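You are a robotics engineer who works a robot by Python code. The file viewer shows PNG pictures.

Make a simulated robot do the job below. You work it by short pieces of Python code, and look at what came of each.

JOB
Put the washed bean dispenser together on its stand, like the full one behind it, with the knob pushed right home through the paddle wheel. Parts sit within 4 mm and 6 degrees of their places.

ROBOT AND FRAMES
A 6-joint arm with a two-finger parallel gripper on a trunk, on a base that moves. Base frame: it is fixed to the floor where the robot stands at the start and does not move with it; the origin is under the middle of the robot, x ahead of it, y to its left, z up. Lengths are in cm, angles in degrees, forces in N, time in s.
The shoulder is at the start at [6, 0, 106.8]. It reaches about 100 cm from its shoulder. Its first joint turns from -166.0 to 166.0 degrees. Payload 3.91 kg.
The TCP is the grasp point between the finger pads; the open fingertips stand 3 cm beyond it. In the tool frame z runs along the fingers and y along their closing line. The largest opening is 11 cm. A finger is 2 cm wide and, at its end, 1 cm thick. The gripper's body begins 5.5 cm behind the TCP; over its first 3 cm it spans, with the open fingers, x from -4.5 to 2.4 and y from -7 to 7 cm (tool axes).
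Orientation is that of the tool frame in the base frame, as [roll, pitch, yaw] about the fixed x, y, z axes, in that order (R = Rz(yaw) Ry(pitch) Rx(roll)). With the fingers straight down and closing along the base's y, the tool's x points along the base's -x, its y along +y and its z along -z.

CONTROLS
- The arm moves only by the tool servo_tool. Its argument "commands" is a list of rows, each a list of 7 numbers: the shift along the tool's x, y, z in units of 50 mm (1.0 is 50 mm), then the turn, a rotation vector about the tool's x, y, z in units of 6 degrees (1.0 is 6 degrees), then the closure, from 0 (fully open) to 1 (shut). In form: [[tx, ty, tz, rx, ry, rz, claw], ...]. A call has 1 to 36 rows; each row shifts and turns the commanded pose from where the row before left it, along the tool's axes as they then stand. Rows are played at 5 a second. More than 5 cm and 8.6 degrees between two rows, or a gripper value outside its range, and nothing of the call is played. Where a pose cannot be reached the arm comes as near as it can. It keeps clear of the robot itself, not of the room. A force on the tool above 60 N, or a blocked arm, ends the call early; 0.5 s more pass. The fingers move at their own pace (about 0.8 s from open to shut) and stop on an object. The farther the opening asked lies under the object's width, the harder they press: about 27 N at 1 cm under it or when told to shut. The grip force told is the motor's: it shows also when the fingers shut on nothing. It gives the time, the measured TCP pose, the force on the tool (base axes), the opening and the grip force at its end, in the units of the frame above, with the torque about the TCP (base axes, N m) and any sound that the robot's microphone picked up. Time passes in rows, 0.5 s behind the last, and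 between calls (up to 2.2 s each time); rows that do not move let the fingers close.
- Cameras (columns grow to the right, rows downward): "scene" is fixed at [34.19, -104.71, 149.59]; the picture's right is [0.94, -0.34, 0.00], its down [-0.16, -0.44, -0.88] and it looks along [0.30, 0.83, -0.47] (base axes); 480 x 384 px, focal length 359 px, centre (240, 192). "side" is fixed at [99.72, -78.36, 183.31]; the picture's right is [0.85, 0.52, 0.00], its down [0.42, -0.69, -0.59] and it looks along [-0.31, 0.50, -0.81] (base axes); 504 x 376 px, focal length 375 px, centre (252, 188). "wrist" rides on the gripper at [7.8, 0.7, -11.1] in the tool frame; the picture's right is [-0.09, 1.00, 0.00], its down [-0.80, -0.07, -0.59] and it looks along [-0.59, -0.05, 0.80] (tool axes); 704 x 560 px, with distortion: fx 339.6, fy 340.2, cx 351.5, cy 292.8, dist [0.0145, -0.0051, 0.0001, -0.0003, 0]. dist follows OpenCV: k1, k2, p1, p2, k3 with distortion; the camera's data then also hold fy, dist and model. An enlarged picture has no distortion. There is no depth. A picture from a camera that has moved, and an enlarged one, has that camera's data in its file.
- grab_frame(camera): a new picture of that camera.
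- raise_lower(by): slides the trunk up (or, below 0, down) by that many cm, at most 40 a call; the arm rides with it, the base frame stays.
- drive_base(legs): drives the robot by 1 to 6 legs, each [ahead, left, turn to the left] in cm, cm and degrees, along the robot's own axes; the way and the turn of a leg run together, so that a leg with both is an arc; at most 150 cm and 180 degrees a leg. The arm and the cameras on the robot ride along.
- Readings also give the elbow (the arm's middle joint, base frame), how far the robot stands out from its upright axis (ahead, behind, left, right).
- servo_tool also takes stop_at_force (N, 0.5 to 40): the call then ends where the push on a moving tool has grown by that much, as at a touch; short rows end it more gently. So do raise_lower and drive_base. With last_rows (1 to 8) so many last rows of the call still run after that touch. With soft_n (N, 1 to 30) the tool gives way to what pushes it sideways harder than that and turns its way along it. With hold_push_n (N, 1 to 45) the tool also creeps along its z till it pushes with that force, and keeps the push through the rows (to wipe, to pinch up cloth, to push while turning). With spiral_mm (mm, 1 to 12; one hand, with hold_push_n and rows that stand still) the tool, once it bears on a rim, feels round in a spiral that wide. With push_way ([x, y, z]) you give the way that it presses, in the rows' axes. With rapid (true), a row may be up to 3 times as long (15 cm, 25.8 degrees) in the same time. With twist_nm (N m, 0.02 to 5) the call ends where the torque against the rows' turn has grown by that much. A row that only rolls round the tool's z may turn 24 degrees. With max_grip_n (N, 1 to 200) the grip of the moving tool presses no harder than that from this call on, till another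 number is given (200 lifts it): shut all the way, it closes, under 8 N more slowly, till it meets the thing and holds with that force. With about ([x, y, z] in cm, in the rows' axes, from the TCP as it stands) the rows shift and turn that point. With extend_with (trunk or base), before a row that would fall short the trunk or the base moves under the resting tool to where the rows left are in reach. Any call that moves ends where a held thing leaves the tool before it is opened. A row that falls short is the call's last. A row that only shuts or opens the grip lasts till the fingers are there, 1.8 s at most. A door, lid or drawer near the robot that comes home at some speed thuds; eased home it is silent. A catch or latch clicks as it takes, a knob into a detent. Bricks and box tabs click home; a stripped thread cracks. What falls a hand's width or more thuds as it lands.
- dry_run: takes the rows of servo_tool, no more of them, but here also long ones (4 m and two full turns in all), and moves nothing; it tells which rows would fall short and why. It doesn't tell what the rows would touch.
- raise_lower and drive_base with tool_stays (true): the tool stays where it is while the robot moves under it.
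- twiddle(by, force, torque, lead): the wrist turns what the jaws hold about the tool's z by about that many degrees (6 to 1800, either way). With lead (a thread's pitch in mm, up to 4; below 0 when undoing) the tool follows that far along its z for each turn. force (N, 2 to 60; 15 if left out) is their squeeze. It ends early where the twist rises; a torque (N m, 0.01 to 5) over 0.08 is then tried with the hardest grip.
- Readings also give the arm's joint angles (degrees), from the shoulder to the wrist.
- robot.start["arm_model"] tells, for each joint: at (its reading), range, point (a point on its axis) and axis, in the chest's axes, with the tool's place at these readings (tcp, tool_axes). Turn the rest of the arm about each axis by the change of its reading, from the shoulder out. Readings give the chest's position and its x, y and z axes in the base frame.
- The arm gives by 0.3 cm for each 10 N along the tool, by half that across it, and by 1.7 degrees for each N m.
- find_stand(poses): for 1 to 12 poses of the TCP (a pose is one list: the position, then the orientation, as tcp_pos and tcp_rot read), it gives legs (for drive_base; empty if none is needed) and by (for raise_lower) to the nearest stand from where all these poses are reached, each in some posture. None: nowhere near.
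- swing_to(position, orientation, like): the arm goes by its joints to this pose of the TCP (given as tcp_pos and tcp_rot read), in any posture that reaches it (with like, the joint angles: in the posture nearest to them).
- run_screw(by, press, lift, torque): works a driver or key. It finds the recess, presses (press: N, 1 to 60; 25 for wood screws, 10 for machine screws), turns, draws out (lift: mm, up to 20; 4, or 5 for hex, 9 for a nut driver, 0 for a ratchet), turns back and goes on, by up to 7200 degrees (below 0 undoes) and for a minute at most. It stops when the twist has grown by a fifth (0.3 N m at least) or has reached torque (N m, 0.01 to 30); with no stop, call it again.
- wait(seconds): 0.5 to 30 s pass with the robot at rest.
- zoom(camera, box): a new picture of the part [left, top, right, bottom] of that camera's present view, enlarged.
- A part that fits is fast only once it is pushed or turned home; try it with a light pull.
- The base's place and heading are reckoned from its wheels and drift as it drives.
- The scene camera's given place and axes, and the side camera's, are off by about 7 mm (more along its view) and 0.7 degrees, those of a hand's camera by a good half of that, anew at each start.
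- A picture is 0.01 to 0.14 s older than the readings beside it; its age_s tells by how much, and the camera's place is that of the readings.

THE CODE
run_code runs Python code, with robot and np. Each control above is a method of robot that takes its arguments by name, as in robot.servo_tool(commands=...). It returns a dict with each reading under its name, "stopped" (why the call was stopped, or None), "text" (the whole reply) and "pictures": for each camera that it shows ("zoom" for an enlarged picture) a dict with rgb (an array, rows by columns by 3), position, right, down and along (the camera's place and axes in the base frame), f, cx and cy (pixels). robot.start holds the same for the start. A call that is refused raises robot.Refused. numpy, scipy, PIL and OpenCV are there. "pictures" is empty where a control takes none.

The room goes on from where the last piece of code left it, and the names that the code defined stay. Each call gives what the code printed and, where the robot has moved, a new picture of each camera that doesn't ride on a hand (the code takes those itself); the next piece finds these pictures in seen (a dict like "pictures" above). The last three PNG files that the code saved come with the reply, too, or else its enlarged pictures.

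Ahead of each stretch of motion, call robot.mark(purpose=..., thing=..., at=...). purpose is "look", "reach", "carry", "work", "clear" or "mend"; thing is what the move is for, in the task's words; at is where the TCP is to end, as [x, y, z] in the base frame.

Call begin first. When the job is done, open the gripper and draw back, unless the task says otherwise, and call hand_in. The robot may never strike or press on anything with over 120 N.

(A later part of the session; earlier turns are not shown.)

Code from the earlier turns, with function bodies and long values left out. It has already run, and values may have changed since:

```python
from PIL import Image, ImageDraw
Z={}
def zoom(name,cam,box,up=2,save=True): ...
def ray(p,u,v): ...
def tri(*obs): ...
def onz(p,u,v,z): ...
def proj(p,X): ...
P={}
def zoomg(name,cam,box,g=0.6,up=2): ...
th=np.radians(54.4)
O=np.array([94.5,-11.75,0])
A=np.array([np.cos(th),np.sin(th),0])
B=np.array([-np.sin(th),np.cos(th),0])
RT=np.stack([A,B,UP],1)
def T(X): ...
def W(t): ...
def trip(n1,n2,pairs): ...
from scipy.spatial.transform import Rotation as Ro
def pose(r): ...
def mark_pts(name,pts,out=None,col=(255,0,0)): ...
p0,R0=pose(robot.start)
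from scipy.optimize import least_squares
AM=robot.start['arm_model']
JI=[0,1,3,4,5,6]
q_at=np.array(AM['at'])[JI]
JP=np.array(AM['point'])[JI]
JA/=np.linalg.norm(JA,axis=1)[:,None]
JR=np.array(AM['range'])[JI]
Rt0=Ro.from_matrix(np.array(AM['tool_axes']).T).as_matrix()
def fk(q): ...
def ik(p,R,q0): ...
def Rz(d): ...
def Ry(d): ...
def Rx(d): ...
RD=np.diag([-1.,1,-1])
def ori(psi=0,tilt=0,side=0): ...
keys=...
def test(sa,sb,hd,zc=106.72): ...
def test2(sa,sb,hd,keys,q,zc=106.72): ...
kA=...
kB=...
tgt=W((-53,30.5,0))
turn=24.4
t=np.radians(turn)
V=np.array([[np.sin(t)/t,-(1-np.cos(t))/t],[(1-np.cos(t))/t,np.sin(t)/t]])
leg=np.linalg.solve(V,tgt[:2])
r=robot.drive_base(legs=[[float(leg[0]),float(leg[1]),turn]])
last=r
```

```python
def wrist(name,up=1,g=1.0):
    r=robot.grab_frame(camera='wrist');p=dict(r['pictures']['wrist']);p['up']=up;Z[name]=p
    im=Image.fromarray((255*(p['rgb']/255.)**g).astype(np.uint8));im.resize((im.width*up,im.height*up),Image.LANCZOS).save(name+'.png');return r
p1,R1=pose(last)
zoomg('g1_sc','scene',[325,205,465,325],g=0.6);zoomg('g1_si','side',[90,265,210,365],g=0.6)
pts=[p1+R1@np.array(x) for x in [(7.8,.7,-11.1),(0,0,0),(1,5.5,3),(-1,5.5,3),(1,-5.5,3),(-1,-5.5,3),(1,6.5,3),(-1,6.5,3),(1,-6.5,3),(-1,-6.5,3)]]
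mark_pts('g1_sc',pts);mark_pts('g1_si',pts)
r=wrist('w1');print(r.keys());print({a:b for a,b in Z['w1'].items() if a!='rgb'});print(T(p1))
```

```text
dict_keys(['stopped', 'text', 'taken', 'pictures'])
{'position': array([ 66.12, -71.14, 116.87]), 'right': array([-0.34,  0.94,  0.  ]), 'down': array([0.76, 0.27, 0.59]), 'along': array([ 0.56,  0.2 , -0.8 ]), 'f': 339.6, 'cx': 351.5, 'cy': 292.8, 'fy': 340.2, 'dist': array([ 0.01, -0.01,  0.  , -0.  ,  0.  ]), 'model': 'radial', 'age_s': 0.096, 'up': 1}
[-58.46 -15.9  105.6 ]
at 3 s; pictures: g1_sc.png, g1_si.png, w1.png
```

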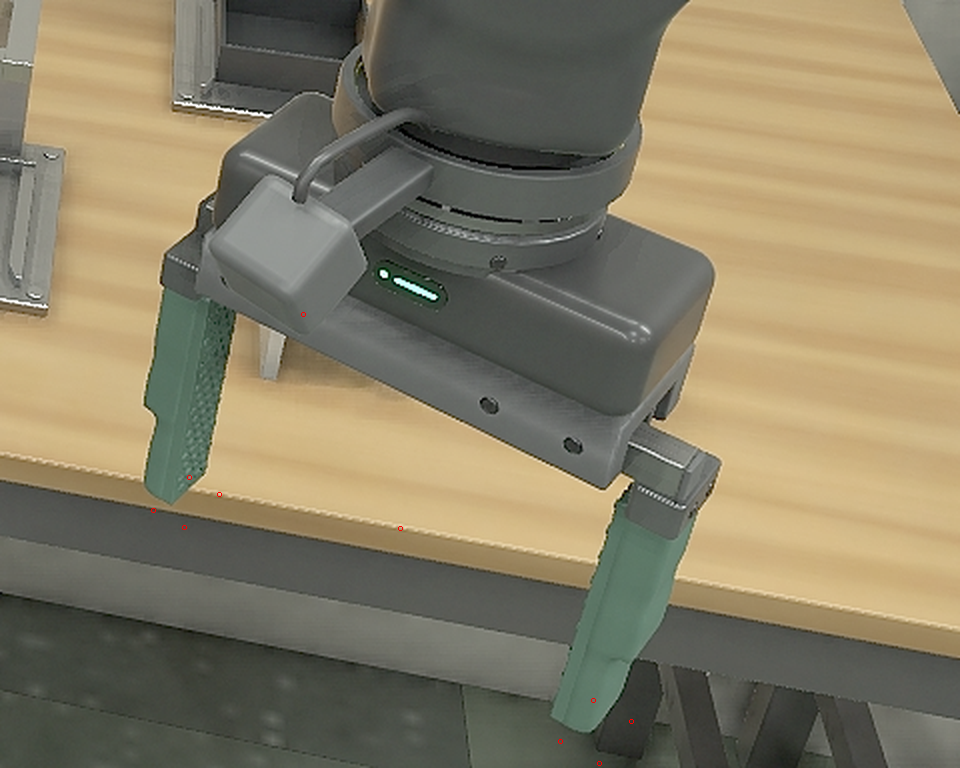

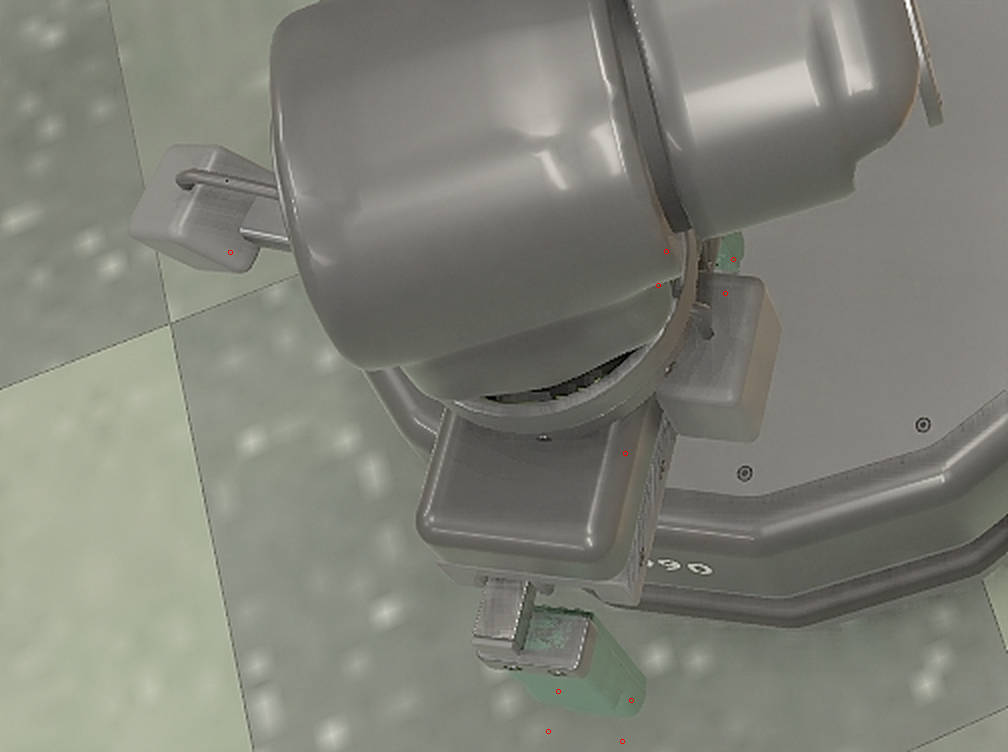

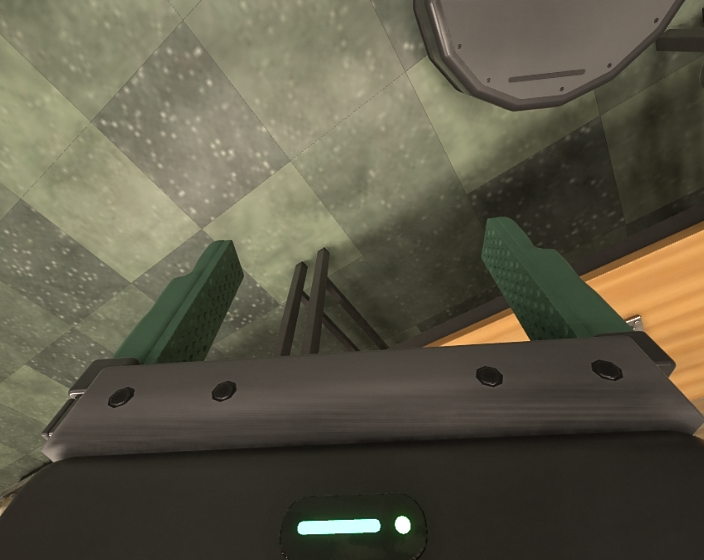

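```python
from scipy.spatial.transform import Slerp
from scipy.interpolate import PchipInterpolator
LOG=[]
def clo(w): return float(np.clip(1-w/11.0,0,1))
def make_rows(start,ways,c0,vmax=4.2,wmax=7.5,ease=True,nmin=1):
    # ways: list of (p,R,closure) in the robot's base frame; flowing path through them
    ps=[start[0]]+[np.array(w[0],float) for w in ways];Rs=[start[1]]+[w[1] for w in ways];cs=[c0]+[w[2] for w in ways]
    d=[max(np.linalg.norm(ps[i+1]-ps[i])/vmax,np.degrees(Ro.from_matrix(Rs[i].T@Rs[i+1]).magnitude())/wmax,1e-3) for i in range(len(ways))]
    s=np.r_[0,np.cumsum(d)];f=PchipInterpolator(s,np.array(ps)) if len(ways)>1 else (lambda x:ps[0]+(ps[1]-ps[0])*x/s[-1])
    sl=Slerp(s,Ro.from_matrix(np.array(Rs)))
    n=max(nmin,int(np.ceil(s[-1]))+(1 if ease else 0))
    while True:
        w=np.ones(n)
        if ease and n>=3: w[0]=0.55;w[-1]=0.35
        if ease and n>=6: w[-2]=0.75
        ss=np.minimum(np.cumsum(w)/w.sum()*s[-1],s[-1]);rows=[];p,R=start;ok=True
        for x in ss:
            pn=f(x);Rn=sl(x).as_matrix();dp=R.T@(pn-p);dr=np.degrees(Ro.from_matrix(R.T@Rn).as_rotvec())
            if np.linalg.norm(dp)>min(4.95,vmax*1.18) or np.linalg.norm(dr)>min(8.5,wmax*1.15): ok=False;break
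            rows.append([*map(float,dp/5),*map(float,dr/6),float(np.interp(x,s,cs))]);p,R=pn,Rn
        if ok: return rows
        n+=1
def show(r):
    p,R=pose(r);print('stopped',r['stopped'],'| T',T(p),'rot err vs table',Ro.from_matrix(RT.T@R@RD.T).as_euler('xyz',degrees=True),'F(T)',RT.T@np.array(r['wrist_force']),'M(T)',RT.T@np.array(r['moment']),'w',r['width'],'grip',r['finger_force'],'q',r['joint angles'],'t',r['clock'])
    for l in r['text'].split('\n'):
        if not any(l.startswith(k) for k in ['clock','tcp_','wrist_force','moment','width','finger_force','joint angles','elbow','trunk','robot x','stands','chest']): print('  >',l)
CL=0.0
def wT(t,R,c): return (W(t),RT@R,c)
def go(ways,dry=False,extra=[],vmax=4.2,wmax=7.5,ease=True,nmin=1,start=None,**kw):
    global last,CL
    rows=make_rows(start or pose(last),ways,CL,vmax,wmax,ease,nmin)+extra
    if dry: print(len(rows),robot.dry_run(commands=rows[:36])['text']);return rows
    assert len(rows)<=36,len(rows)
    r=robot.servo_tool(commands=rows,**kw);last=r;CL=rows[-1][6];LOG.append((ways[-1],r));show(r)
    p,R=pose(r);print('  miss',RT.T@(p-ways[-1][0]),np.degrees(RT.T@Ro.from_matrix(R@ways[-1][1].T).as_rotvec()),len(rows),'rows');return r
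ways=[wT((-22,-22,100),ori(-8),clo(9)),wT((-5.06,-23.85,90),ori(),clo(8.5))]
rows=go(ways,dry=True)
```

```text
15 every row is in reach
at 3 s; pictures: scene, side
```

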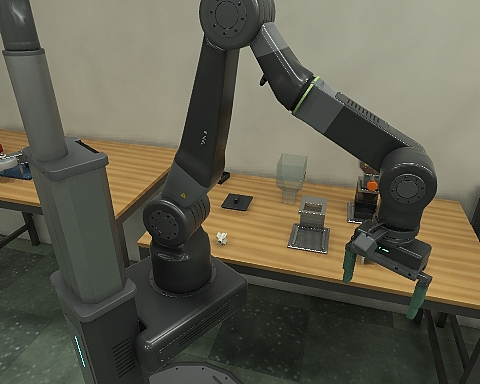

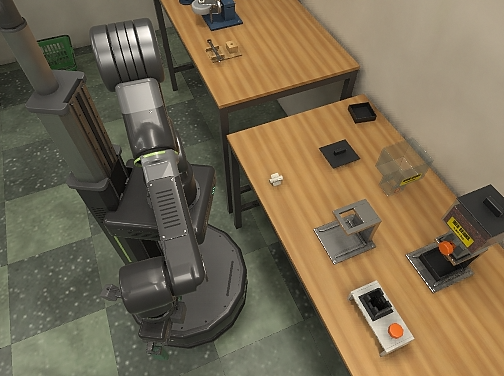

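```python
robot.mark(purpose='reach',thing='chute',at=[float(x) for x in W((-5.06,-23.85,82.5))])
r=go(ways);S={'w2':pose(r)}
wrist('w2',up=2,g=0.8)
```

```text
stopped None | T [ -4.82 -23.68  90.17] rot err vs table [-0.   0.   0.1] F(T) [-0.15 -0.48  0.2 ] M(T) [-0.01  0.01  0.  ] w 8.51 grip 0.1 q [15.1, 62.5, 0.0, 53.3, 0.0, 63.9, -44.7] t 7.2
  > joints allow a turn about the tool's z of: [210.0, -120.0]
  miss [0.24 0.17 0.17] [-0.  -0.   0.1] 15 rows
at 7 s; pictures: scene, side, w2.png
```

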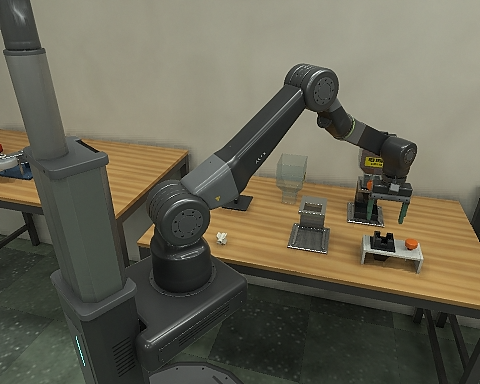

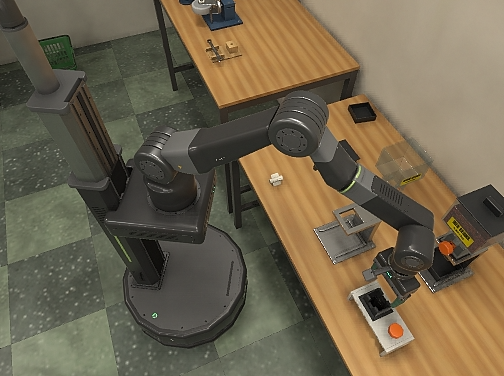

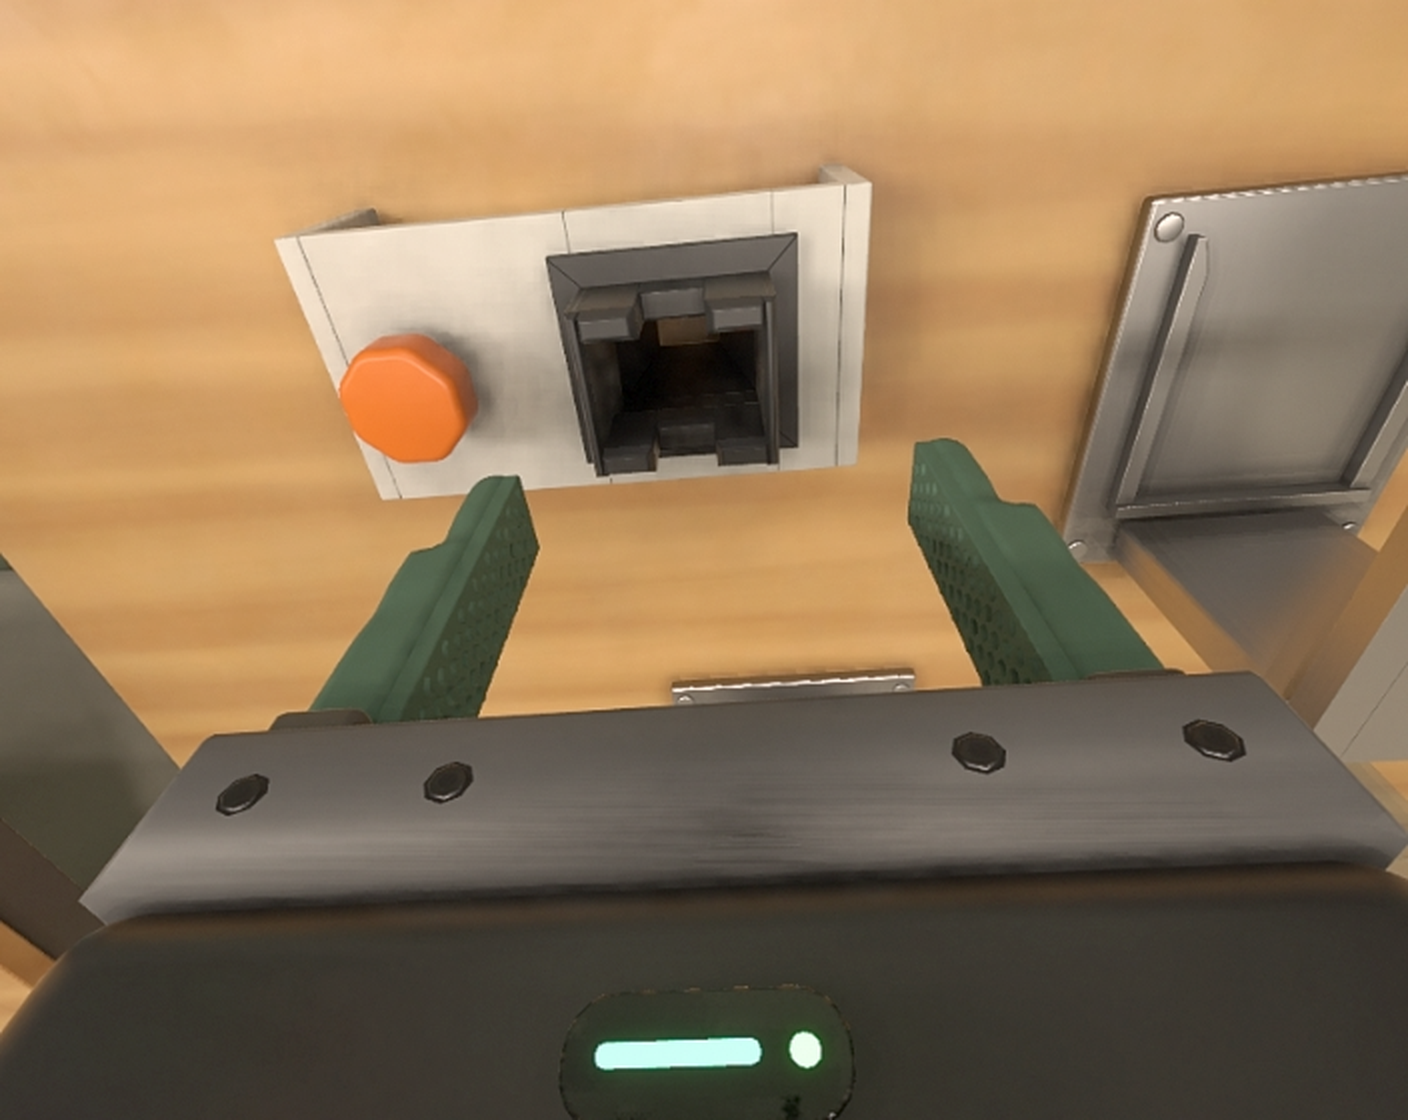

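```python
zoomg('w2a','wrist',[255,75,455,250],g=0.6);zoomg('w2b','wrist',[225,200,495,300],g=0.6);zoomg('w2c','wrist',[520,80,704,295],g=0.8)
print({a:b for a,b in Z['w2a'].items() if a!='rgb'})
```

```text
{'position': array([105.77, -35.37, 101.39]), 'right': array([-0.76,  0.65, -0.  ]), 'down': array([0.52, 0.61, 0.59]), 'along': array([ 0.39,  0.45, -0.8 ]), 'f': 1101.2, 'cx': 340.5, 'cy': 701.5, 'age_s': 0.11, 'up': 2}
at 7 s; pictures: w2a.png, w2b.png, w2c.png
```

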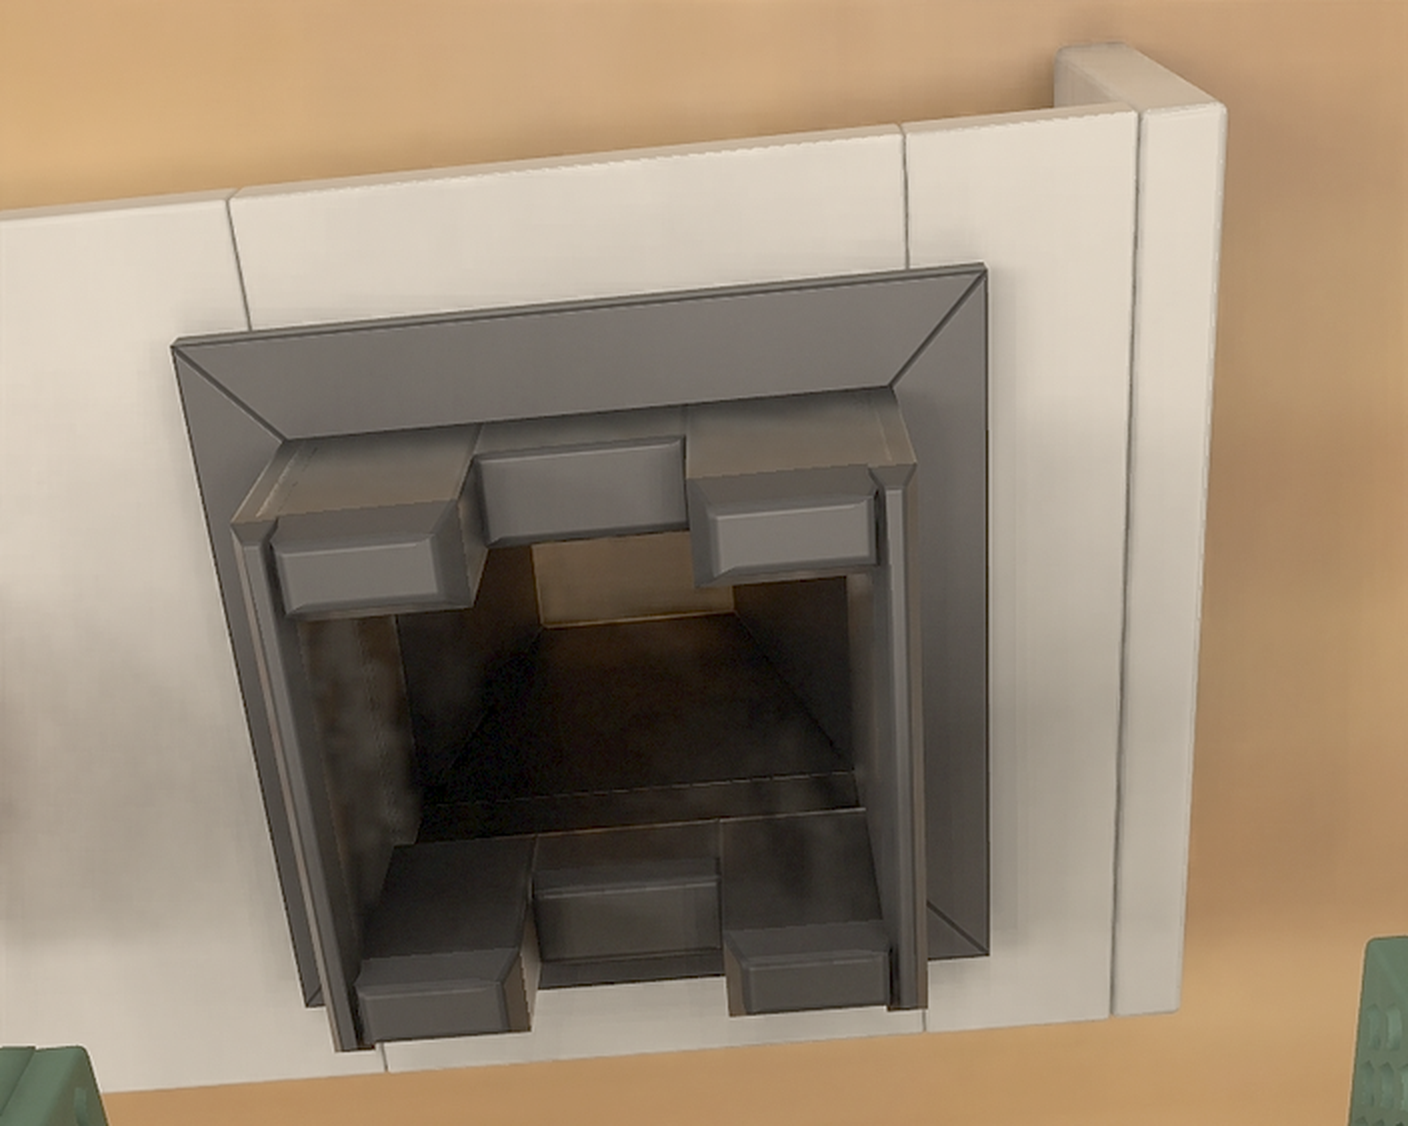

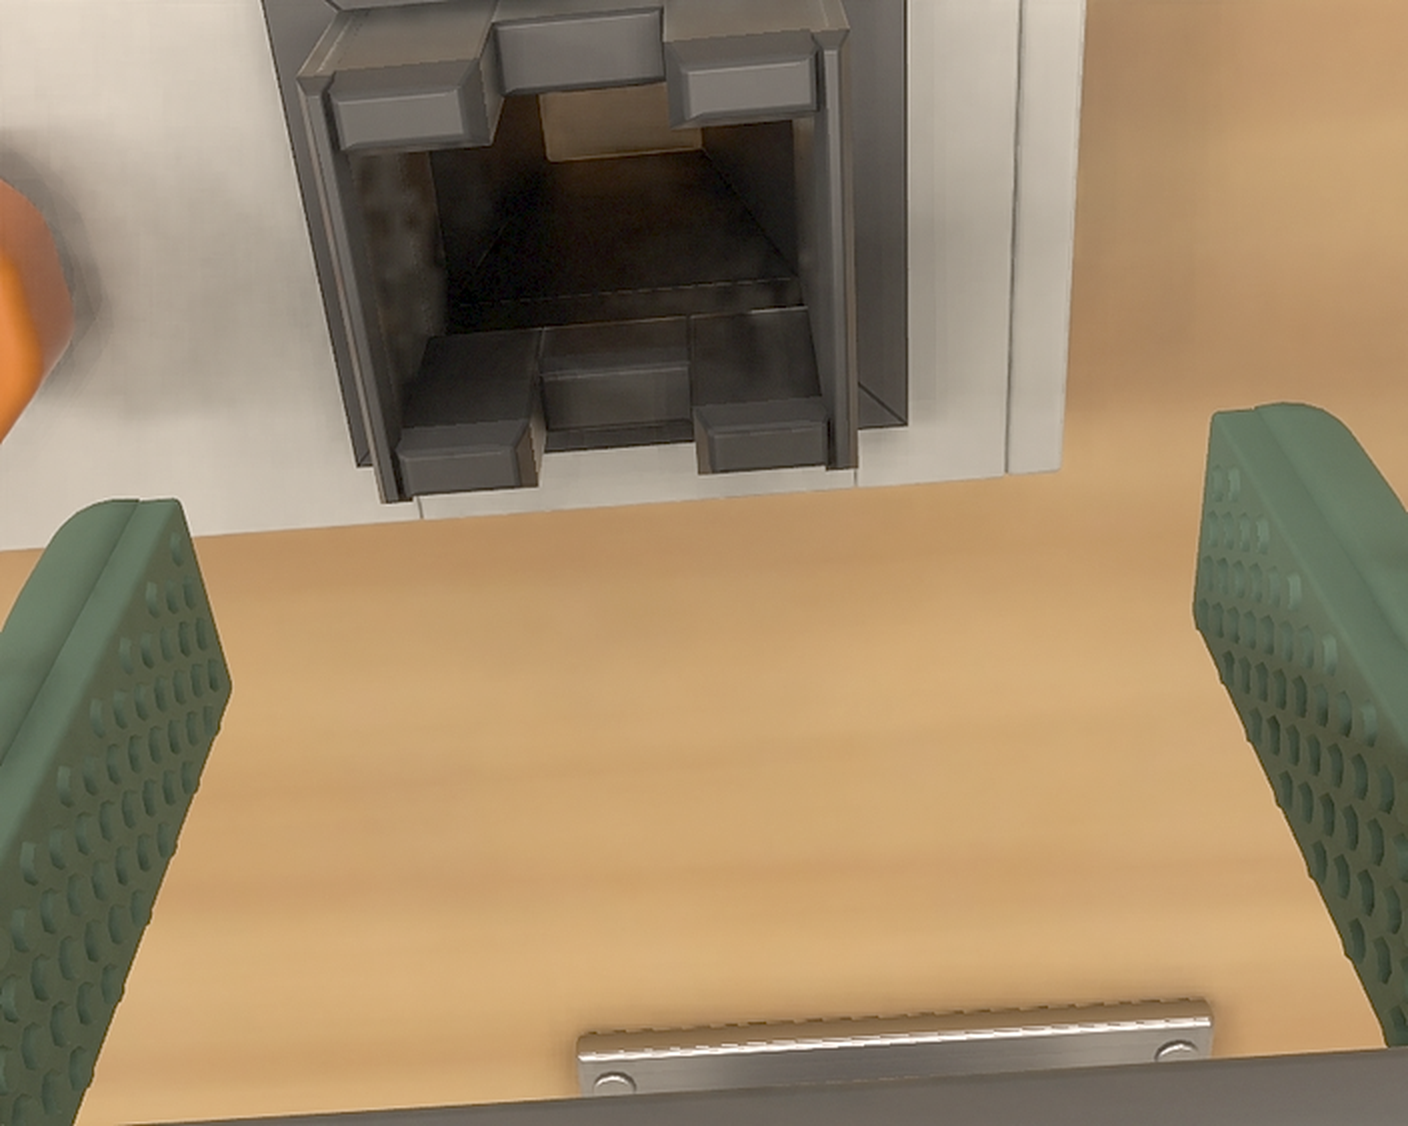

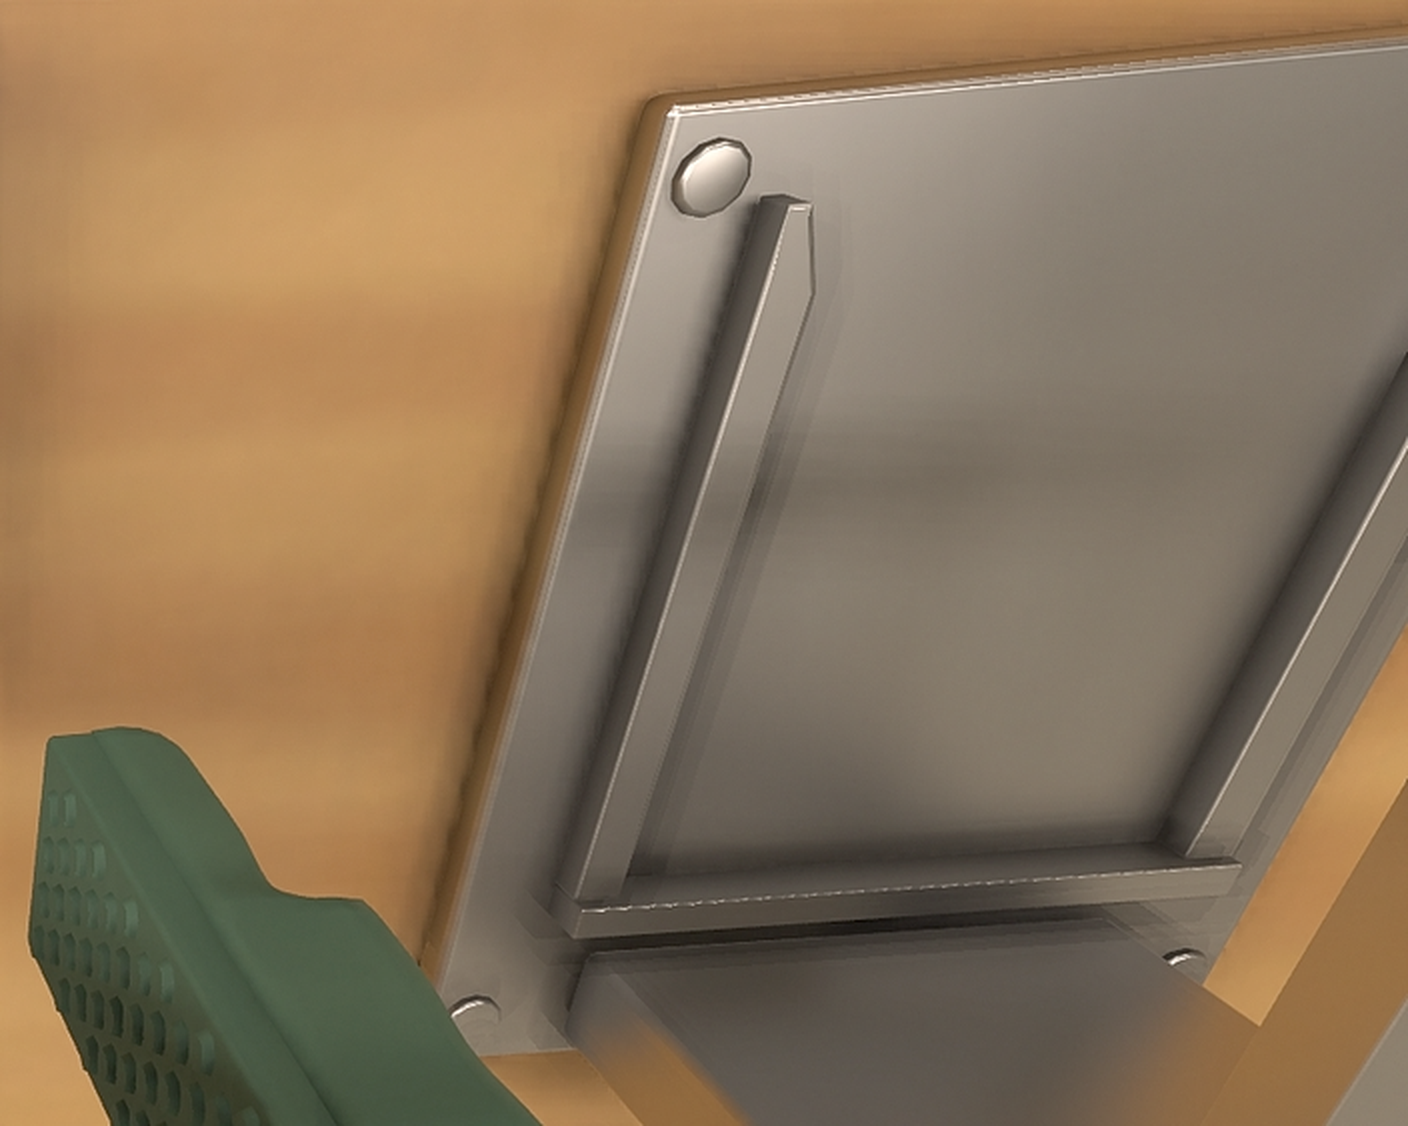

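```python
def cam_of(p): return np.array(p['position'],float),np.stack([p['right'],p['down'],p['along']],1)
def with_cam(p,c,Rc):
    q=dict(p);q['position']=c;q['right'],q['down'],q['along']=Rc[:,0],Rc[:,1],Rc[:,2];return q
def orth(R): return Ro.from_matrix(R).as_matrix()
ms=[]
for n,(p,R) in [('w1',(p1,R1)),('w2',S['w2'])]:
    c,Rc=cam_of(Z[n]);ms.append((R.T@(c-p),R.T@Rc));print(ms[-1])
c,Rc=cam_of(robot.start['pictures']['wrist']);ms.append((R0.T@(c-p0),R0.T@Rc));print(ms[-1])
m0=np.mean([m[0] for m in ms],0);Rm0=orth(np.mean([m[1] for m in ms],0))
def fpx(p): return p['f']*p.get('up',1)
fobs=[('w2b',(1,-4.255,3),(180,499)),('w2b',(-1,-4.255,3),(233,688)),('w2b',(1,4.255,3),(1212,412)),('w2b',(-1,4.255,3),(1192,615))]
for n,X,uv in fobs: print(proj(with_cam(Z[n],m0,Rm0),X),uv)
def pnp(obs,c0,Rc0):
    def f(x):
        Rc=Ro.from_rotvec(x[3:]).as_matrix()@Rc0
        return np.concatenate([(proj(with_cam(Z[n],c0+x[:3],Rc),X)-uv)/fpx(Z[n])*np.linalg.norm(np.array(X)-c0) for n,X,uv in obs])
    s=least_squares(f,np.zeros(6));return c0+s.x[:3],Ro.from_rotvec(s.x[3:]).as_matrix()@Rc0,s.fun.reshape(-1,2)
obs2=[('w2a',P['rk_FL'],(1226,107)),('w2a',P['rk_BL'],(1180,1012)),('w2',P['rk_FR'],(275,240)),('w2',P['rk_BR'],(381,500)),('w2a',P['c_flFL'],(987,269)),('w2a',P['fl_FR'],(171,346)),('w2a',P['c_flBL'],(990,955)),
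('w2a',P['c_wFL'],(891,387)),('w2a',P['c_wFR'],(285,440)),('w2c',P['scr_FR'],(714,179)),('w2c',P['stop_R'],(580,910)),('w2c',P['stop_L'],(1242,865)),('w2c',P['rail_R'],(800,206)),('w2a',P['rk_footL'],(1058,48))]
c,Rc=cam_of(Z['w2']);c2,Rc2,res=pnp(obs2,c,orth(Rc));print(res.T);print('cam shift T',RT.T@(c2-c),np.degrees(RT.T@Ro.from_matrix(Rc2@Rc.T).as_rotvec()))
```

```text
(array([  7.72,   0.72, -11.25]), array([[-0.09, -0.8 , -0.59],
       [ 1.  , -0.07, -0.05],
       [ 0.  , -0.6 ,  0.8 ]]))
(array([  7.83,   0.78, -11.22]), array([[-0.09, -0.8 , -0.59],
       [ 1.  , -0.07, -0.06],
       [ 0.  , -0.59,  0.8 ]]))
(array([  7.86,   0.72, -11.01]), array([[-0.09, -0.8 , -0.59],
       [ 1.  , -0.07, -0.05],
       [-0.  , -0.59,  0.8 ]]))
[166.93 490.28] (180, 499)
[220.1  679.66] (233, 688)
[1140.12  411.83] (1212, 412)
[1124.55  612.11] (1192, 615)
[[ 0.03  0.   -0.06  0.06 -0.02 -0.   -0.   -0.03 -0.02  0.02  0.05 -0.03
  -0.01  0.03]
 [-0.02 -0.03  0.03 -0.04 -0.02 -0.02 -0.01  0.03 -0.01 -0.    0.02  0.
  -0.01  0.05]]
cam shift T [ 0.43  0.55 -0.43] [-0.28  0.11 -0.  ]
at 7 s; pictures: none, as the robot has not moved
```

```python
for X,uv in [((1,-5.5,3),(232,240)),((-1,-5.5,3),(243,274)),((1,5.5,3),(486,219)),((-1,5.5,3),(481,255))]: print(proj(with_cam(Z['w1'],m0,Rm0),X),uv)
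for uv in [(180,499),(233,688),(1212,412),(1192,615)]: print(onz(with_cam(Z['w2b'],m0,Rm0),*uv,3))
for uv in [(232,240),(243,274),(486,219),(481,255)]: print(onz(with_cam(Z['w1'],m0,Rm0),*uv,3))
zoomg('g2_sc','scene',[355,170,430,230],g=0.7);zoomg('g2_si','side',[355,245,435,315],g=0.7)
p2,R2=S['w2']
pts=[p2+R2@np.array(x) for x in [(1,4.255,3),(-1,4.255,3),(1,-4.255,3),(-1,-4.255,3)]]
mark_pts('g2_sc',pts);mark_pts('g2_si',pts)
```

```text
[230.53 238.02] (232, 240)
[242.6  274.13] (243, 274)
[471.81 218.55] (486, 219)
[466.71 257.36] (481, 255)
[ 0.91 -4.16  3.  ]
[-1.1  -4.15  3.  ]
[0.94 4.87 3.  ]
[-1.09  4.88  3.  ]
[ 0.89 -5.46  3.  ]
[-0.99 -5.48  3.  ]
[0.92 6.13 3.  ]
[-0.93  6.16  3.  ]
at 7 s; pictures: g2_sc.png, g2_si.png
```

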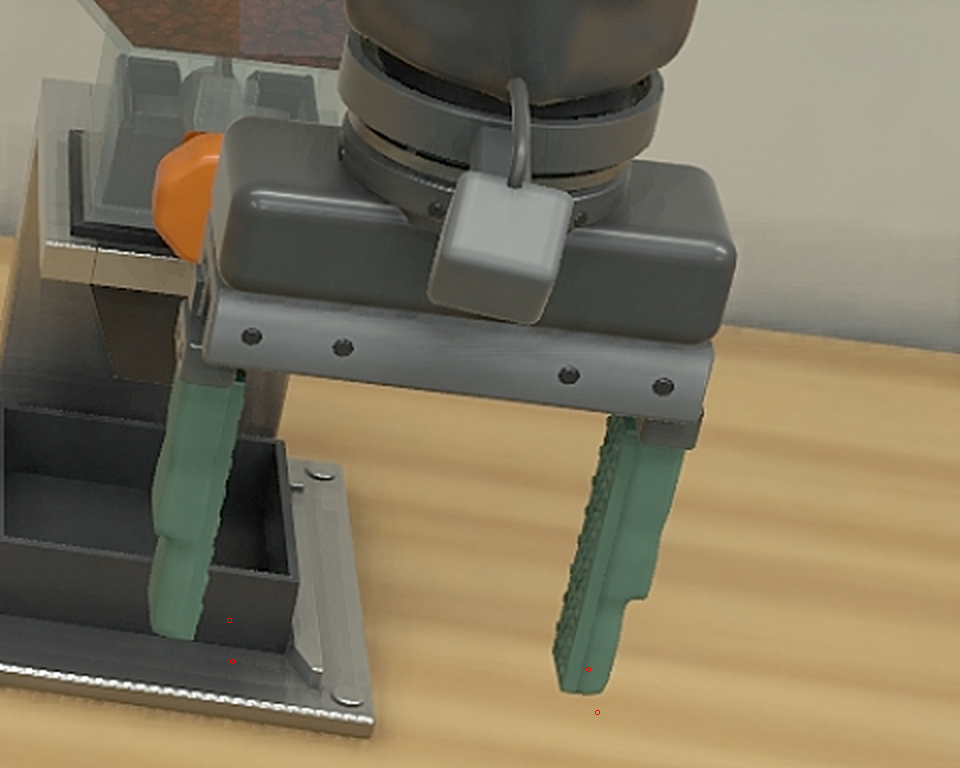

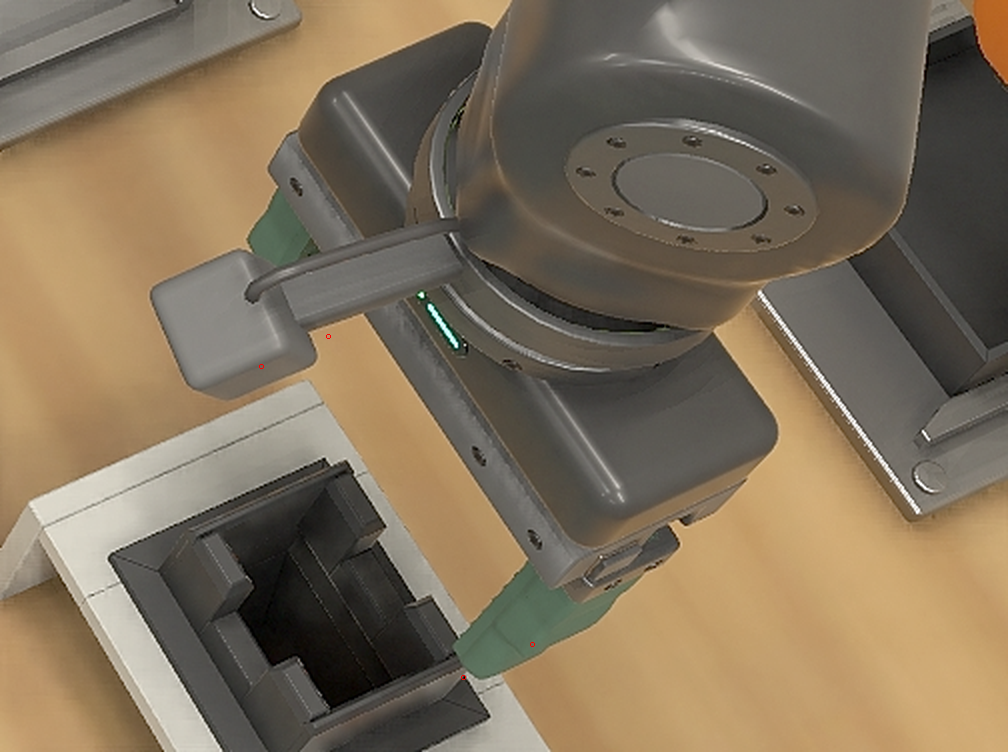

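```python
OB=[]   # (picture, camera, stop, point, uv)
def add(pic,cam,stop,d):
    for k,uv in d.items(): OB.append((pic,cam,stop,k,np.array(uv,float)))
def addpairs(n1,n2,d):
    for k,(a,b) in d.items(): add(n1,'scene',None,{k:a});add(n2,'side',None,{k:b})
addpairs('st_sc','st_si',{'top_FL':((318,231),(311,157)),'top_FR':((637,276),(484,421)),'top_BL':((370,40),(679,18)),'top_BR':((666,79),(859,270)),
'hole_BL':((398,128),(545,120)),'hole_BR':((602,155),(665,292)),'hole_FL':((375,215),(381,184)),'hole_FR':((588,246),(495,358)),
'scr_FL':((214,634),(134,364)),'scr_FR':((641,705),(344,714)),'scr_BL':((281,384),(532,210)),'scr_BR':((672,443),(757,544)),
'rail_L':((249,617),(161,379)),'rail_R':((609,679),(340,674)),'stop_L':((296,411),(477,249)),'stop_R':((643,464),(672,541))})
addpairs('rk_sc','rk_si',{'rk_FL':((139,381),(190,168)),'rk_FR':((858,496),(499,686)),'rk_BL':((135,199),(412,71)),'rk_BR':((806,300),(734,569)),'rk_footL':((133,557),(166,246)),'rk_footR':((805,672),(447,729)),'fl_FR':((523,405),(382,421)),'knob':((716,283),(580,498))})
addpairs('ch_sc','ch_si',{'c_flFL':((215,423),(151,318)),'c_flBL':((203,199),(510,156)),'c_wFL':((273,395),(235,343)),'c_wFR':((632,452),(436,679)),'c_tBL':((298,90),(543,160)),'c_slotFL':((405,357),(326,428)),'c_slotFR':((524,374),(389,537))})
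addpairs('wh_sc','wh_si',{'w_ULb':((398,195),(526,161)),'w_ULf':((318,323),(317,232)),'w_URf1':((574,367),(431,420)),'w_URf2':((589,383),(439,444)),'w_URb1':((644,235),(634,349)),'w_URb2':((660,252),(643,373)),'w_LRf':((595,596),(426,597)),'w_LRb':((666,465),(630,525)),'w_holef':((420,524),(280,445))})
addpairs('ho_sc','ho_si',{'h_tFL':((232,197),(247,162)),'h_tBL':((295,68),(582,47)),'h_tBR':((611,102),(818,306)),'h_tFR':((563,235),(470,431)),'h_mFL':((217,466),(159,373)),'h_mFR':((542,511),(364,630)),'h_bFL':((289,676),(193,578)),'h_bFR':((458,702),(302,716))})
addpairs('lid_sc','lid_si',{'l_FL':((140,477),(97,274)),'l_BL':((319,202),(606,101)),'l_BR':((821,272),(896,476)),'l_FR':((676,553),(372,660)),'l_hF':((458,330),(414,334)),'l_hB':((520,226),(614,266))})
addpairs('tr_sc','tr_si',{'t_FL':((163,337),(196,217)),'t_BL':((390,172),(626,154)),'t_BR':((767,256),(806,463)),'t_FR':((552,427),(362,532)),'t_FRb':((555,543),(332,631)),'t_FLb':((168,452),(167,317))})
addpairs('full_sc','full_si',{'f_topFL':((237,507),(217,234)),'f_topFR':((668,556),(514,608)),'f_labBR':((747,140),(687,369)),'f_labBL':((343,96),(388,15)),'f_knob':((476,463),(337,390))})
addpairs('full_sc2','full_si',{'f_trFL':((288,473),(18,463)),'f_trBR':((624,361),(622,665)),'f_scrBR':((665,397),(731,729))})
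add('w2a','wrist','w2',{'rk_FL':(1226,107),'rk_BL':(1180,1012),'c_flFL':(987,269),'fl_FR':(171,346),'c_flBL':(990,955),'c_wFL':(891,387),'c_wFR':(285,440),'rk_footL':(1058,48),'c_slotFL':(684,440),'c_slotFR':(474,459)})
add('w2','wrist','w2',{'rk_FR':(275,240),'rk_BR':(381,500),'@s-2':(242,794),'@s-1':(448,782),'@s+1':(979,752),'@s+2':(1214,740)})
add('w2c','wrist','w2',{'scr_FR':(714,179),'stop_R':(580,910),'stop_L':(1242,865),'rail_R':(800,206)})
add('w2b','wrist','w2',{'@t+-':(180,499),'@t--':(233,688),'@t++':(1212,412),'@t-+':(1192,615)})
add('w1','wrist','w1',{'@t+-':(232,240),'@t++':(486,219)})
add('g1_sc','scene','w1',{'@s-1':(489,405),'@s-2':(573,445),'@t++':(174,504),'@t-+':(206,471),'@t+-':(552,717)})
add('g2_sc','scene','w2',{'@s+2':(251,336),'@s+1':(343,347),'@s-1':(569,375),'@s-2':(663,386),'@t++':(195,638),'@t+-':(562,692),'@t--':(553,652)})
add('g2_si','side','w2',{'@s+2':(296,186),'@s-1':(478,456),'@s-2':(534,540),'@t+-':(455,650)})
S['w1']=(p1,R1);WID={'w1':11.0,'w2':8.51}
SAMEZ=[['top_FL','top_FR','top_BL','top_BR','hole_BL','hole_BR','hole_FL','hole_FR','f_topFL','f_topFR'],['rk_FL','rk_FR','rk_BL','rk_BR'],['rk_footL','rk_footR','t_FRb','t_FLb','h_bFL','h_bFR'],['scr_FL','scr_FR','scr_BL','scr_BR','f_scrBR'],['h_tFL','h_tBL','h_tBR','h_tFR']]
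NOM={k:(lambda c,R:(c,orth(R)))(*cam_of(robot.start['pictures'][k])) for k in('scene','side')}
rv=lambda v:Ro.from_rotvec(np.radians(v)).as_matrix()
def BA(verbose=True):
    global CAM,MOUNT,PT,TOOL,GP
    names=sorted({o[3] for o in OB if o[3][0]!='@'});stops=sorted({o[2] for o in OB if o[2]})
    ni={k:i for i,k in enumerate(names)};si={k:i for i,k in enumerate(stops)}
    nxy=[]
    for pic,cam,stop,k,uv in OB:
        q=with_cam(Z[pic],np.zeros(3),np.eye(3));d=ray(q,*uv)[1];nxy.append(d[:2]/d[2])
    nxy=np.array(nxy);sig=np.array([2.0/fpx(Z[o[0]])*(0.6 if fpx(Z[o[0]])<800 else 1)+0.00015 for o in OB])
    def unpack(x):
        od=x[:3];Ro_=Rz(od[2]);cams={}
        for j,k in enumerate(('scene','side')):
            d=x[3+6*j:9+6*j];c,R=NOM[k];piv=np.array([39,-37,0.])
            cams[k]=(Ro_@(c+R@d[:3]-piv)+piv+np.r_[od[:2],0],Ro_@R@rv(d[3:]))
        d=x[15:21];mount=(m0+Rm0@d[:3],Rm0@rv(d[3:]));g=x[21:27]
        tl={k:(S[k][0]+x[27+6*i:30+6*i],rv(x[30+6*i:33+6*i])@S[k][1]) for k,i in si.items()}
        return cams,mount,g,tl,x[27+6*len(stops):].reshape(-1,3)
    def tp(k,g,w):
        if k[1]=='s': return np.array([g[0],(1 if k[2]=='+' else -1)*g[1+int(k[3])-1],g[3]])
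        return np.array([(1 if k[2]=='+' else -1)*g[5],(1 if k[3]=='+' else -1)*(w/2+g[4]),2.97])
    def f(x,raw=False):
        cams,mount,g,tl,X=unpack(x);out=np.zeros((len(OB),2));wc={k:(p+R@mount[0],R@mount[1]) for k,(p,R) in tl.items()};dist=np.zeros(len(OB))
        for i,(pic,cam,stop,k,uv) in enumerate(OB):
            Y=tl[stop][0]+tl[stop][1]@tp(k,g,WID[stop]) if k[0]=='@' else X[ni[k]]
            c,R=wc[stop] if cam=='wrist' else cams[cam];v=(Y-c)@R;out[i]=v[:2]/v[2]-nxy[i];dist[i]=v[2]
        if raw: return out*dist[:,None]
        sg=np.hypot(sig,0.02/dist)
        pri=[x[:3]/[0.8,0.8,0.7],x[3:15]/np.tile([.45,.45,.8,.4,.4,.4],2),x[15:21]/[.25,.25,.5,.25,.25,.25],[(g[4])/0.08,(g[5]-0.97)/0.04],x[27:27+6*len(stops)]/np.tile([.08,.08,.08,.08,.08,.08],len(stops))]
        for gz in SAMEZ:
            z=X[[ni[k] for k in gz],2];pri.append((z-z.mean())/0.04)
        return np.concatenate([(out/sg[:,None]).ravel()]+pri)
    x0=np.r_[np.zeros(21),[2.2,3,5.3,-6.3,0,0.97],np.zeros(6*len(stops)),np.concatenate([P[k] for k in names])]
    s=least_squares(f,x0,loss='soft_l1',f_scale=2.0,x_scale='jac',max_nfev=40)
    CAM,MOUNT,GP,TOOL,X=unpack(s.x);PT={k:X[i] for k,i in ni.items()}
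    if verbose:
        print('odo',s.x[:3],'scene',s.x[3:9],'side',s.x[9:15],'\nmount',s.x[15:21],MOUNT[0],'grip',GP)
        for k,i in si.items(): print(k,s.x[27+6*i:33+6*i])
        e=np.linalg.norm(f(s.x,True),axis=1);print('rms cm',np.sqrt((e**2).mean()).round(3),[(OB[i][0],OB[i][3],round(e[i],2)) for i in np.argsort(-e)[:6]])
def refit_frame():
    global O,RT,A,B,th
    O=np.mean([PT[k] for k in('hole_BL','hole_BR','hole_FL','hole_FR')],0)*[1,1,0]
    v=(PT['top_BL']-PT['top_FL']+PT['top_BR']-PT['top_FR']+PT['scr_BL']-PT['scr_FL']+PT['scr_BR']-PT['scr_FR'])
    u=(PT['top_FL']-PT['top_FR']+PT['top_BL']-PT['top_BR']+PT['scr_FL']-PT['scr_FR']+PT['scr_BL']-PT['scr_BR']+PT['rk_FL']-PT['rk_FR']+PT['rk_BL']-PT['rk_BR'])
    v=v+np.array([u[1],-u[0],0]);th=np.arctan2(v[1],v[0]);RT=Rz(np.degrees(th));A,B=RT[:,0],RT[:,1];print('O',O,'th',np.degrees(th))
import time;t0=time.time();BA();refit_frame();print(time.time()-t0)
for k,v in PT.items(): print(k,T(v),end='; ')
print('\ntool',T(TOOL['w2'][0]))
```

```text
odo [ 0.03 -0.28 -0.31] scene [-0.11  0.27 -0.08  0.06  0.19 -0.03] side [ 0.14 -0.03 -0.57 -0.03  0.02 -0.12] 
mount [-0.25 -0.1   0.59  0.05 -0.35  0.06] [  7.56   0.46 -10.63] grip [ 2.38  2.51  4.59 -6.47  0.08  0.97]
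w1 [ 0.04 -0.01  0.02  0.01 -0.   -0.01]
w2 [-0.04  0.01 -0.02 -0.03 -0.02 -0.02]
rms cm 0.029 [('ho_sc', 'h_tFR', np.float64(0.11)), ('ho_si', 'h_tFR', np.float64(0.09)), ('g2_sc', '@t++', np.float64(0.09)), ('g2_si', '@t+-', np.float64(0.08)), ('ho_sc', 'h_tFL', np.float64(0.07)), ('ho_sc', 'h_mFR', np.float64(0.07))]
O [ 95.07 -12.17   0.  ] th 54.005354238649254
10.983819484710693
c_flBL [ -1.59 -20.2   78.38]; c_flFL [ -8.39 -20.21  78.32]; c_slotFL [ -7.43 -23.08  79.63]; c_slotFR [ -7.46 -24.96  79.69]; c_tBL [ -2.71 -21.2   81.64]; c_wFL [ -7.49 -21.13  78.48]; c_wFR [ -7.5  -26.88  78.48]; f_knob [ 17.04 -19.97  88.32]; f_labBL [ 17.43 -16.01  96.22]; f_labBR [ 17.47 -24.01  96.2 ]; f_scrBR [ 30.54 -26.15  72.95]; f_topFL [ 19.03 -15.51  85.65]; f_topFR [ 19.02 -24.46  85.66]; f_trBR [ 27.56 -24.47  75.47]; f_trFL [ 18.62 -15.5   75.49]; fl_FR [ -8.4  -27.78  78.46]; h_bFL [23.98 14.57 72.13]; h_bFR [24.03  8.58 72.11]; h_mFL [21.32 17.01 81.37]; h_mFR [21.39  6.17 81.26]; h_tBL [33.34 17.03 91.13]; h_tBR [33.27  6.03 91.13]; h_tFL [21.35 17.04 91.14]; h_tFR [21.31  6.18 91.13]; hole_BL [ 2.63  3.   85.66]; hole_BR [ 2.67 -3.   85.66]; hole_FL [-2.64  3.   85.65]; hole_FR [-2.66 -3.   85.66]; knob [ -5.08 -32.48  81.02]; l_BL [23.86 38.22 73.31]; l_BR [23.87 27.13 73.28]; l_FL [11.79 38.19 73.23]; l_FR [11.78 27.07 73.33]; l_hB [20.18 32.68 75.46]; l_hF [15.54 32.65 75.48]; rail_L [-6.24  5.26 73.55]; rail_R [-6.16 -5.17 73.42]; rk_BL [ -0.55 -18.02  78.02]; rk_BR [ -0.56 -35.96  78.03]; rk_FL [ -9.47 -18.03  78.01]; rk_FR [ -9.46 -35.94  78.01]; rk_footL [ -9.48 -18.76  72.12]; rk_footR [ -9.45 -35.98  72.11]; scr_BL [ 7.48  6.26 72.96]; scr_BR [ 7.45 -6.16 72.96]; scr_FL [-6.52  6.25 72.96]; scr_FR [-6.5  -6.17 72.95]; stop_L [ 4.72  5.4  73.84]; stop_R [ 4.74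 -5.37 73.79]; t_BL [43.66 52.28 74.74]; t_BR [41.97 43.52 74.71]; t_FL [34.93 54.03 74.68]; t_FLb [34.89 54.03 72.12]; t_FR [33.15 45.21 74.71]; t_FRb [33.18 45.22 72.12]; top_BL [ 7.96  4.48 85.65]; top_BR [ 7.9  -4.48 85.66]; top_FL [-3.98  4.48 85.65]; top_FR [-3.93 -4.49 85.65]; w_LRb [-9.26 28.64 72.26]; w_LRf [-11.87  28.63  72.26]; w_ULb [-9.32 31.76 75.42]; w_ULf [-11.95  31.78  75.41]; w_URb1 [-9.35 28.82 75.44]; w_URb2 [-9.31 28.64 75.21]; w_URf1 [-11.88  28.83  75.36]; w_URf2 [-11.85  28.66  75.15]; w_holef [-13.03  30.28  73.74]; 
tool [ -4.66 -22.97  90.15]
at 7 s; pictures: none, as the robot has not moved
```

```python
def C(pic,cam,stop=None):
    if cam=='wrist':
        p,R=TOOL[stop] if stop in TOOL else S[stop];c,Rc=p+R@MOUNT[0],R@MOUNT[1]
    else: c,Rc=CAM[cam]
    return with_cam(Z[pic],RT.T@(c-O),RT.T@Rc)   # camera in table axes
def symfit(p,uvL,uvR,bc,x0):
    s=least_squares(lambda x:np.r_[proj(p,(x[0],bc+x[2],x[1]))-uvL,proj(p,(x[0],bc-x[2],x[1]))-uvR],x0);return s.x,s.fun
x,f=symfit(C('ch_sc','scene'),(288,651),(481,684),-24.0,[-7,74,1.5]);print('rack',x-[-4.99,78.02,0],f)
x,f=symfit(C('full_sc2','scene'),(429,289),(556,304),-19.99,[21,81,1.5]);print('full',x-[22.98,85.65,0],f)
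for z in (73,73.5,74,74.5):
    print(z,onz(C('w2a','wrist','w2'),541,628,z)-[-4.99,-24,0],onz(C('w2a','wrist','w2'),736,613,z)-[-4.99,-24,0],onz(C('ch_sc','scene'),288,651,z)-[-4.99,-24,0],onz(C('full_sc2','scene'),429,289,z+7.63)-[22.98,-19.99,0])
w=C('w2a','wrist','w2')
for nm,uv,z in [('flFL',(987,269),78.4),('flFR',(171,346),78.4),('flBL',(990,955),78.4),('flBR',(305,1007),78.4),('slotF',(474,459),79.6),('slotF',(684,440),79.6),('slotFin',(486,547),79.55),('slotBin',(535,885),79.55),('slotB',(722,947),79.6)]: print(nm,onz(w,*uv,z))
vs=[(470,192),(614,238),(704,388),(685,520),(555,572),(425,518),(337,375),(352,245)]
print('knob',np.mean([onz(C('kn_si','side'),u,v,80.9) for u,v in vs],0),onz(C('w2','wrist','w2'),402,404,81.02))
```

```text
rack [-1.7  -5.38  1.6 ] [-0.07  0.41  0.07 -0.41]
full [-1.84 -5.34  1.61] [ 0.09 -0.69 -0.09  0.68]
73 [ 1.08 -1.19 73.  ] [ 1.1   1.24 73.  ] [-2.18  1.68 73.  ] [-2.5   1.68 80.63]
73.5 [ 0.94 -1.14 73.5 ] [ 0.95  1.25 73.5 ] [-2.86  1.79 73.5 ] [-3.46  1.77 81.13]
74 [ 0.79 -1.09 74.  ] [ 0.8   1.25 74.  ] [-3.54  1.9  74.  ] [-4.41  1.87 81.63]
74.5 [ 0.64 -1.04 74.5 ] [ 0.65  1.26 74.5 ] [-4.23  2.02 74.5 ] [-5.37  1.97 82.13]
flFL [ -8.4  -20.21  78.4 ]
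flFR [ -8.39 -27.8   78.4 ]
flBL [ -1.6 -20.2  78.4]
flBR [ -1.59 -27.81  78.4 ]
slotF [ -7.43 -24.98  79.6 ]
slotF [ -7.44 -23.07  79.6 ]
slotFin [ -6.65 -24.99  79.55]
slotBin [ -3.3  -24.94  79.55]
slotB [ -2.49 -23.09  79.6 ]
knob [ -5.02 -32.51  80.9 ] [ -5.23 -32.4   81.02]
at 7 s; pictures: none, as the robot has not moved
```

```python
robot.mark(purpose='reach',thing='chute',at=[float(x) for x in W((-4.99,-24.0,81.9))])
hold=lambda c,n:[[0,0,0,0,0,0,c]]*n
r=go([wT((-4.99,-24.0,86),ori(),clo(7.8)),wT((-4.99,-24.0,81.9),ori(),clo(7.6))],vmax=2.5,start=TOOL['w2'],extra=hold(clo(7.6),1)+hold(clo(4.6),1))
S['w3']=pose(r);WID['w3']=r['width'];wrist('w3',up=2,g=0.7)
```

```text
stopped None | T [ -5.2 -24.1  81.9] rot err vs table [ 0.3   0.1  -0.21] F(T) [ 0.25 -0.68 -0.8 ] M(T) [ 0.02 -0.02  0.  ] w 5.76 grip 26.8 q [16.0, 70.5, 0.0, 51.6, 0.0, 58.0, -45.2] t 9.3
  > mean force: [0.3, 0.01, -0.06]
  > joints allow a turn about the tool's z of: [210.0, -120.0]
  miss [-0.21 -0.1   0.  ] [ 0.3   0.1  -0.21] 7 rows
at 9 s; pictures: scene, side, w3.png
```

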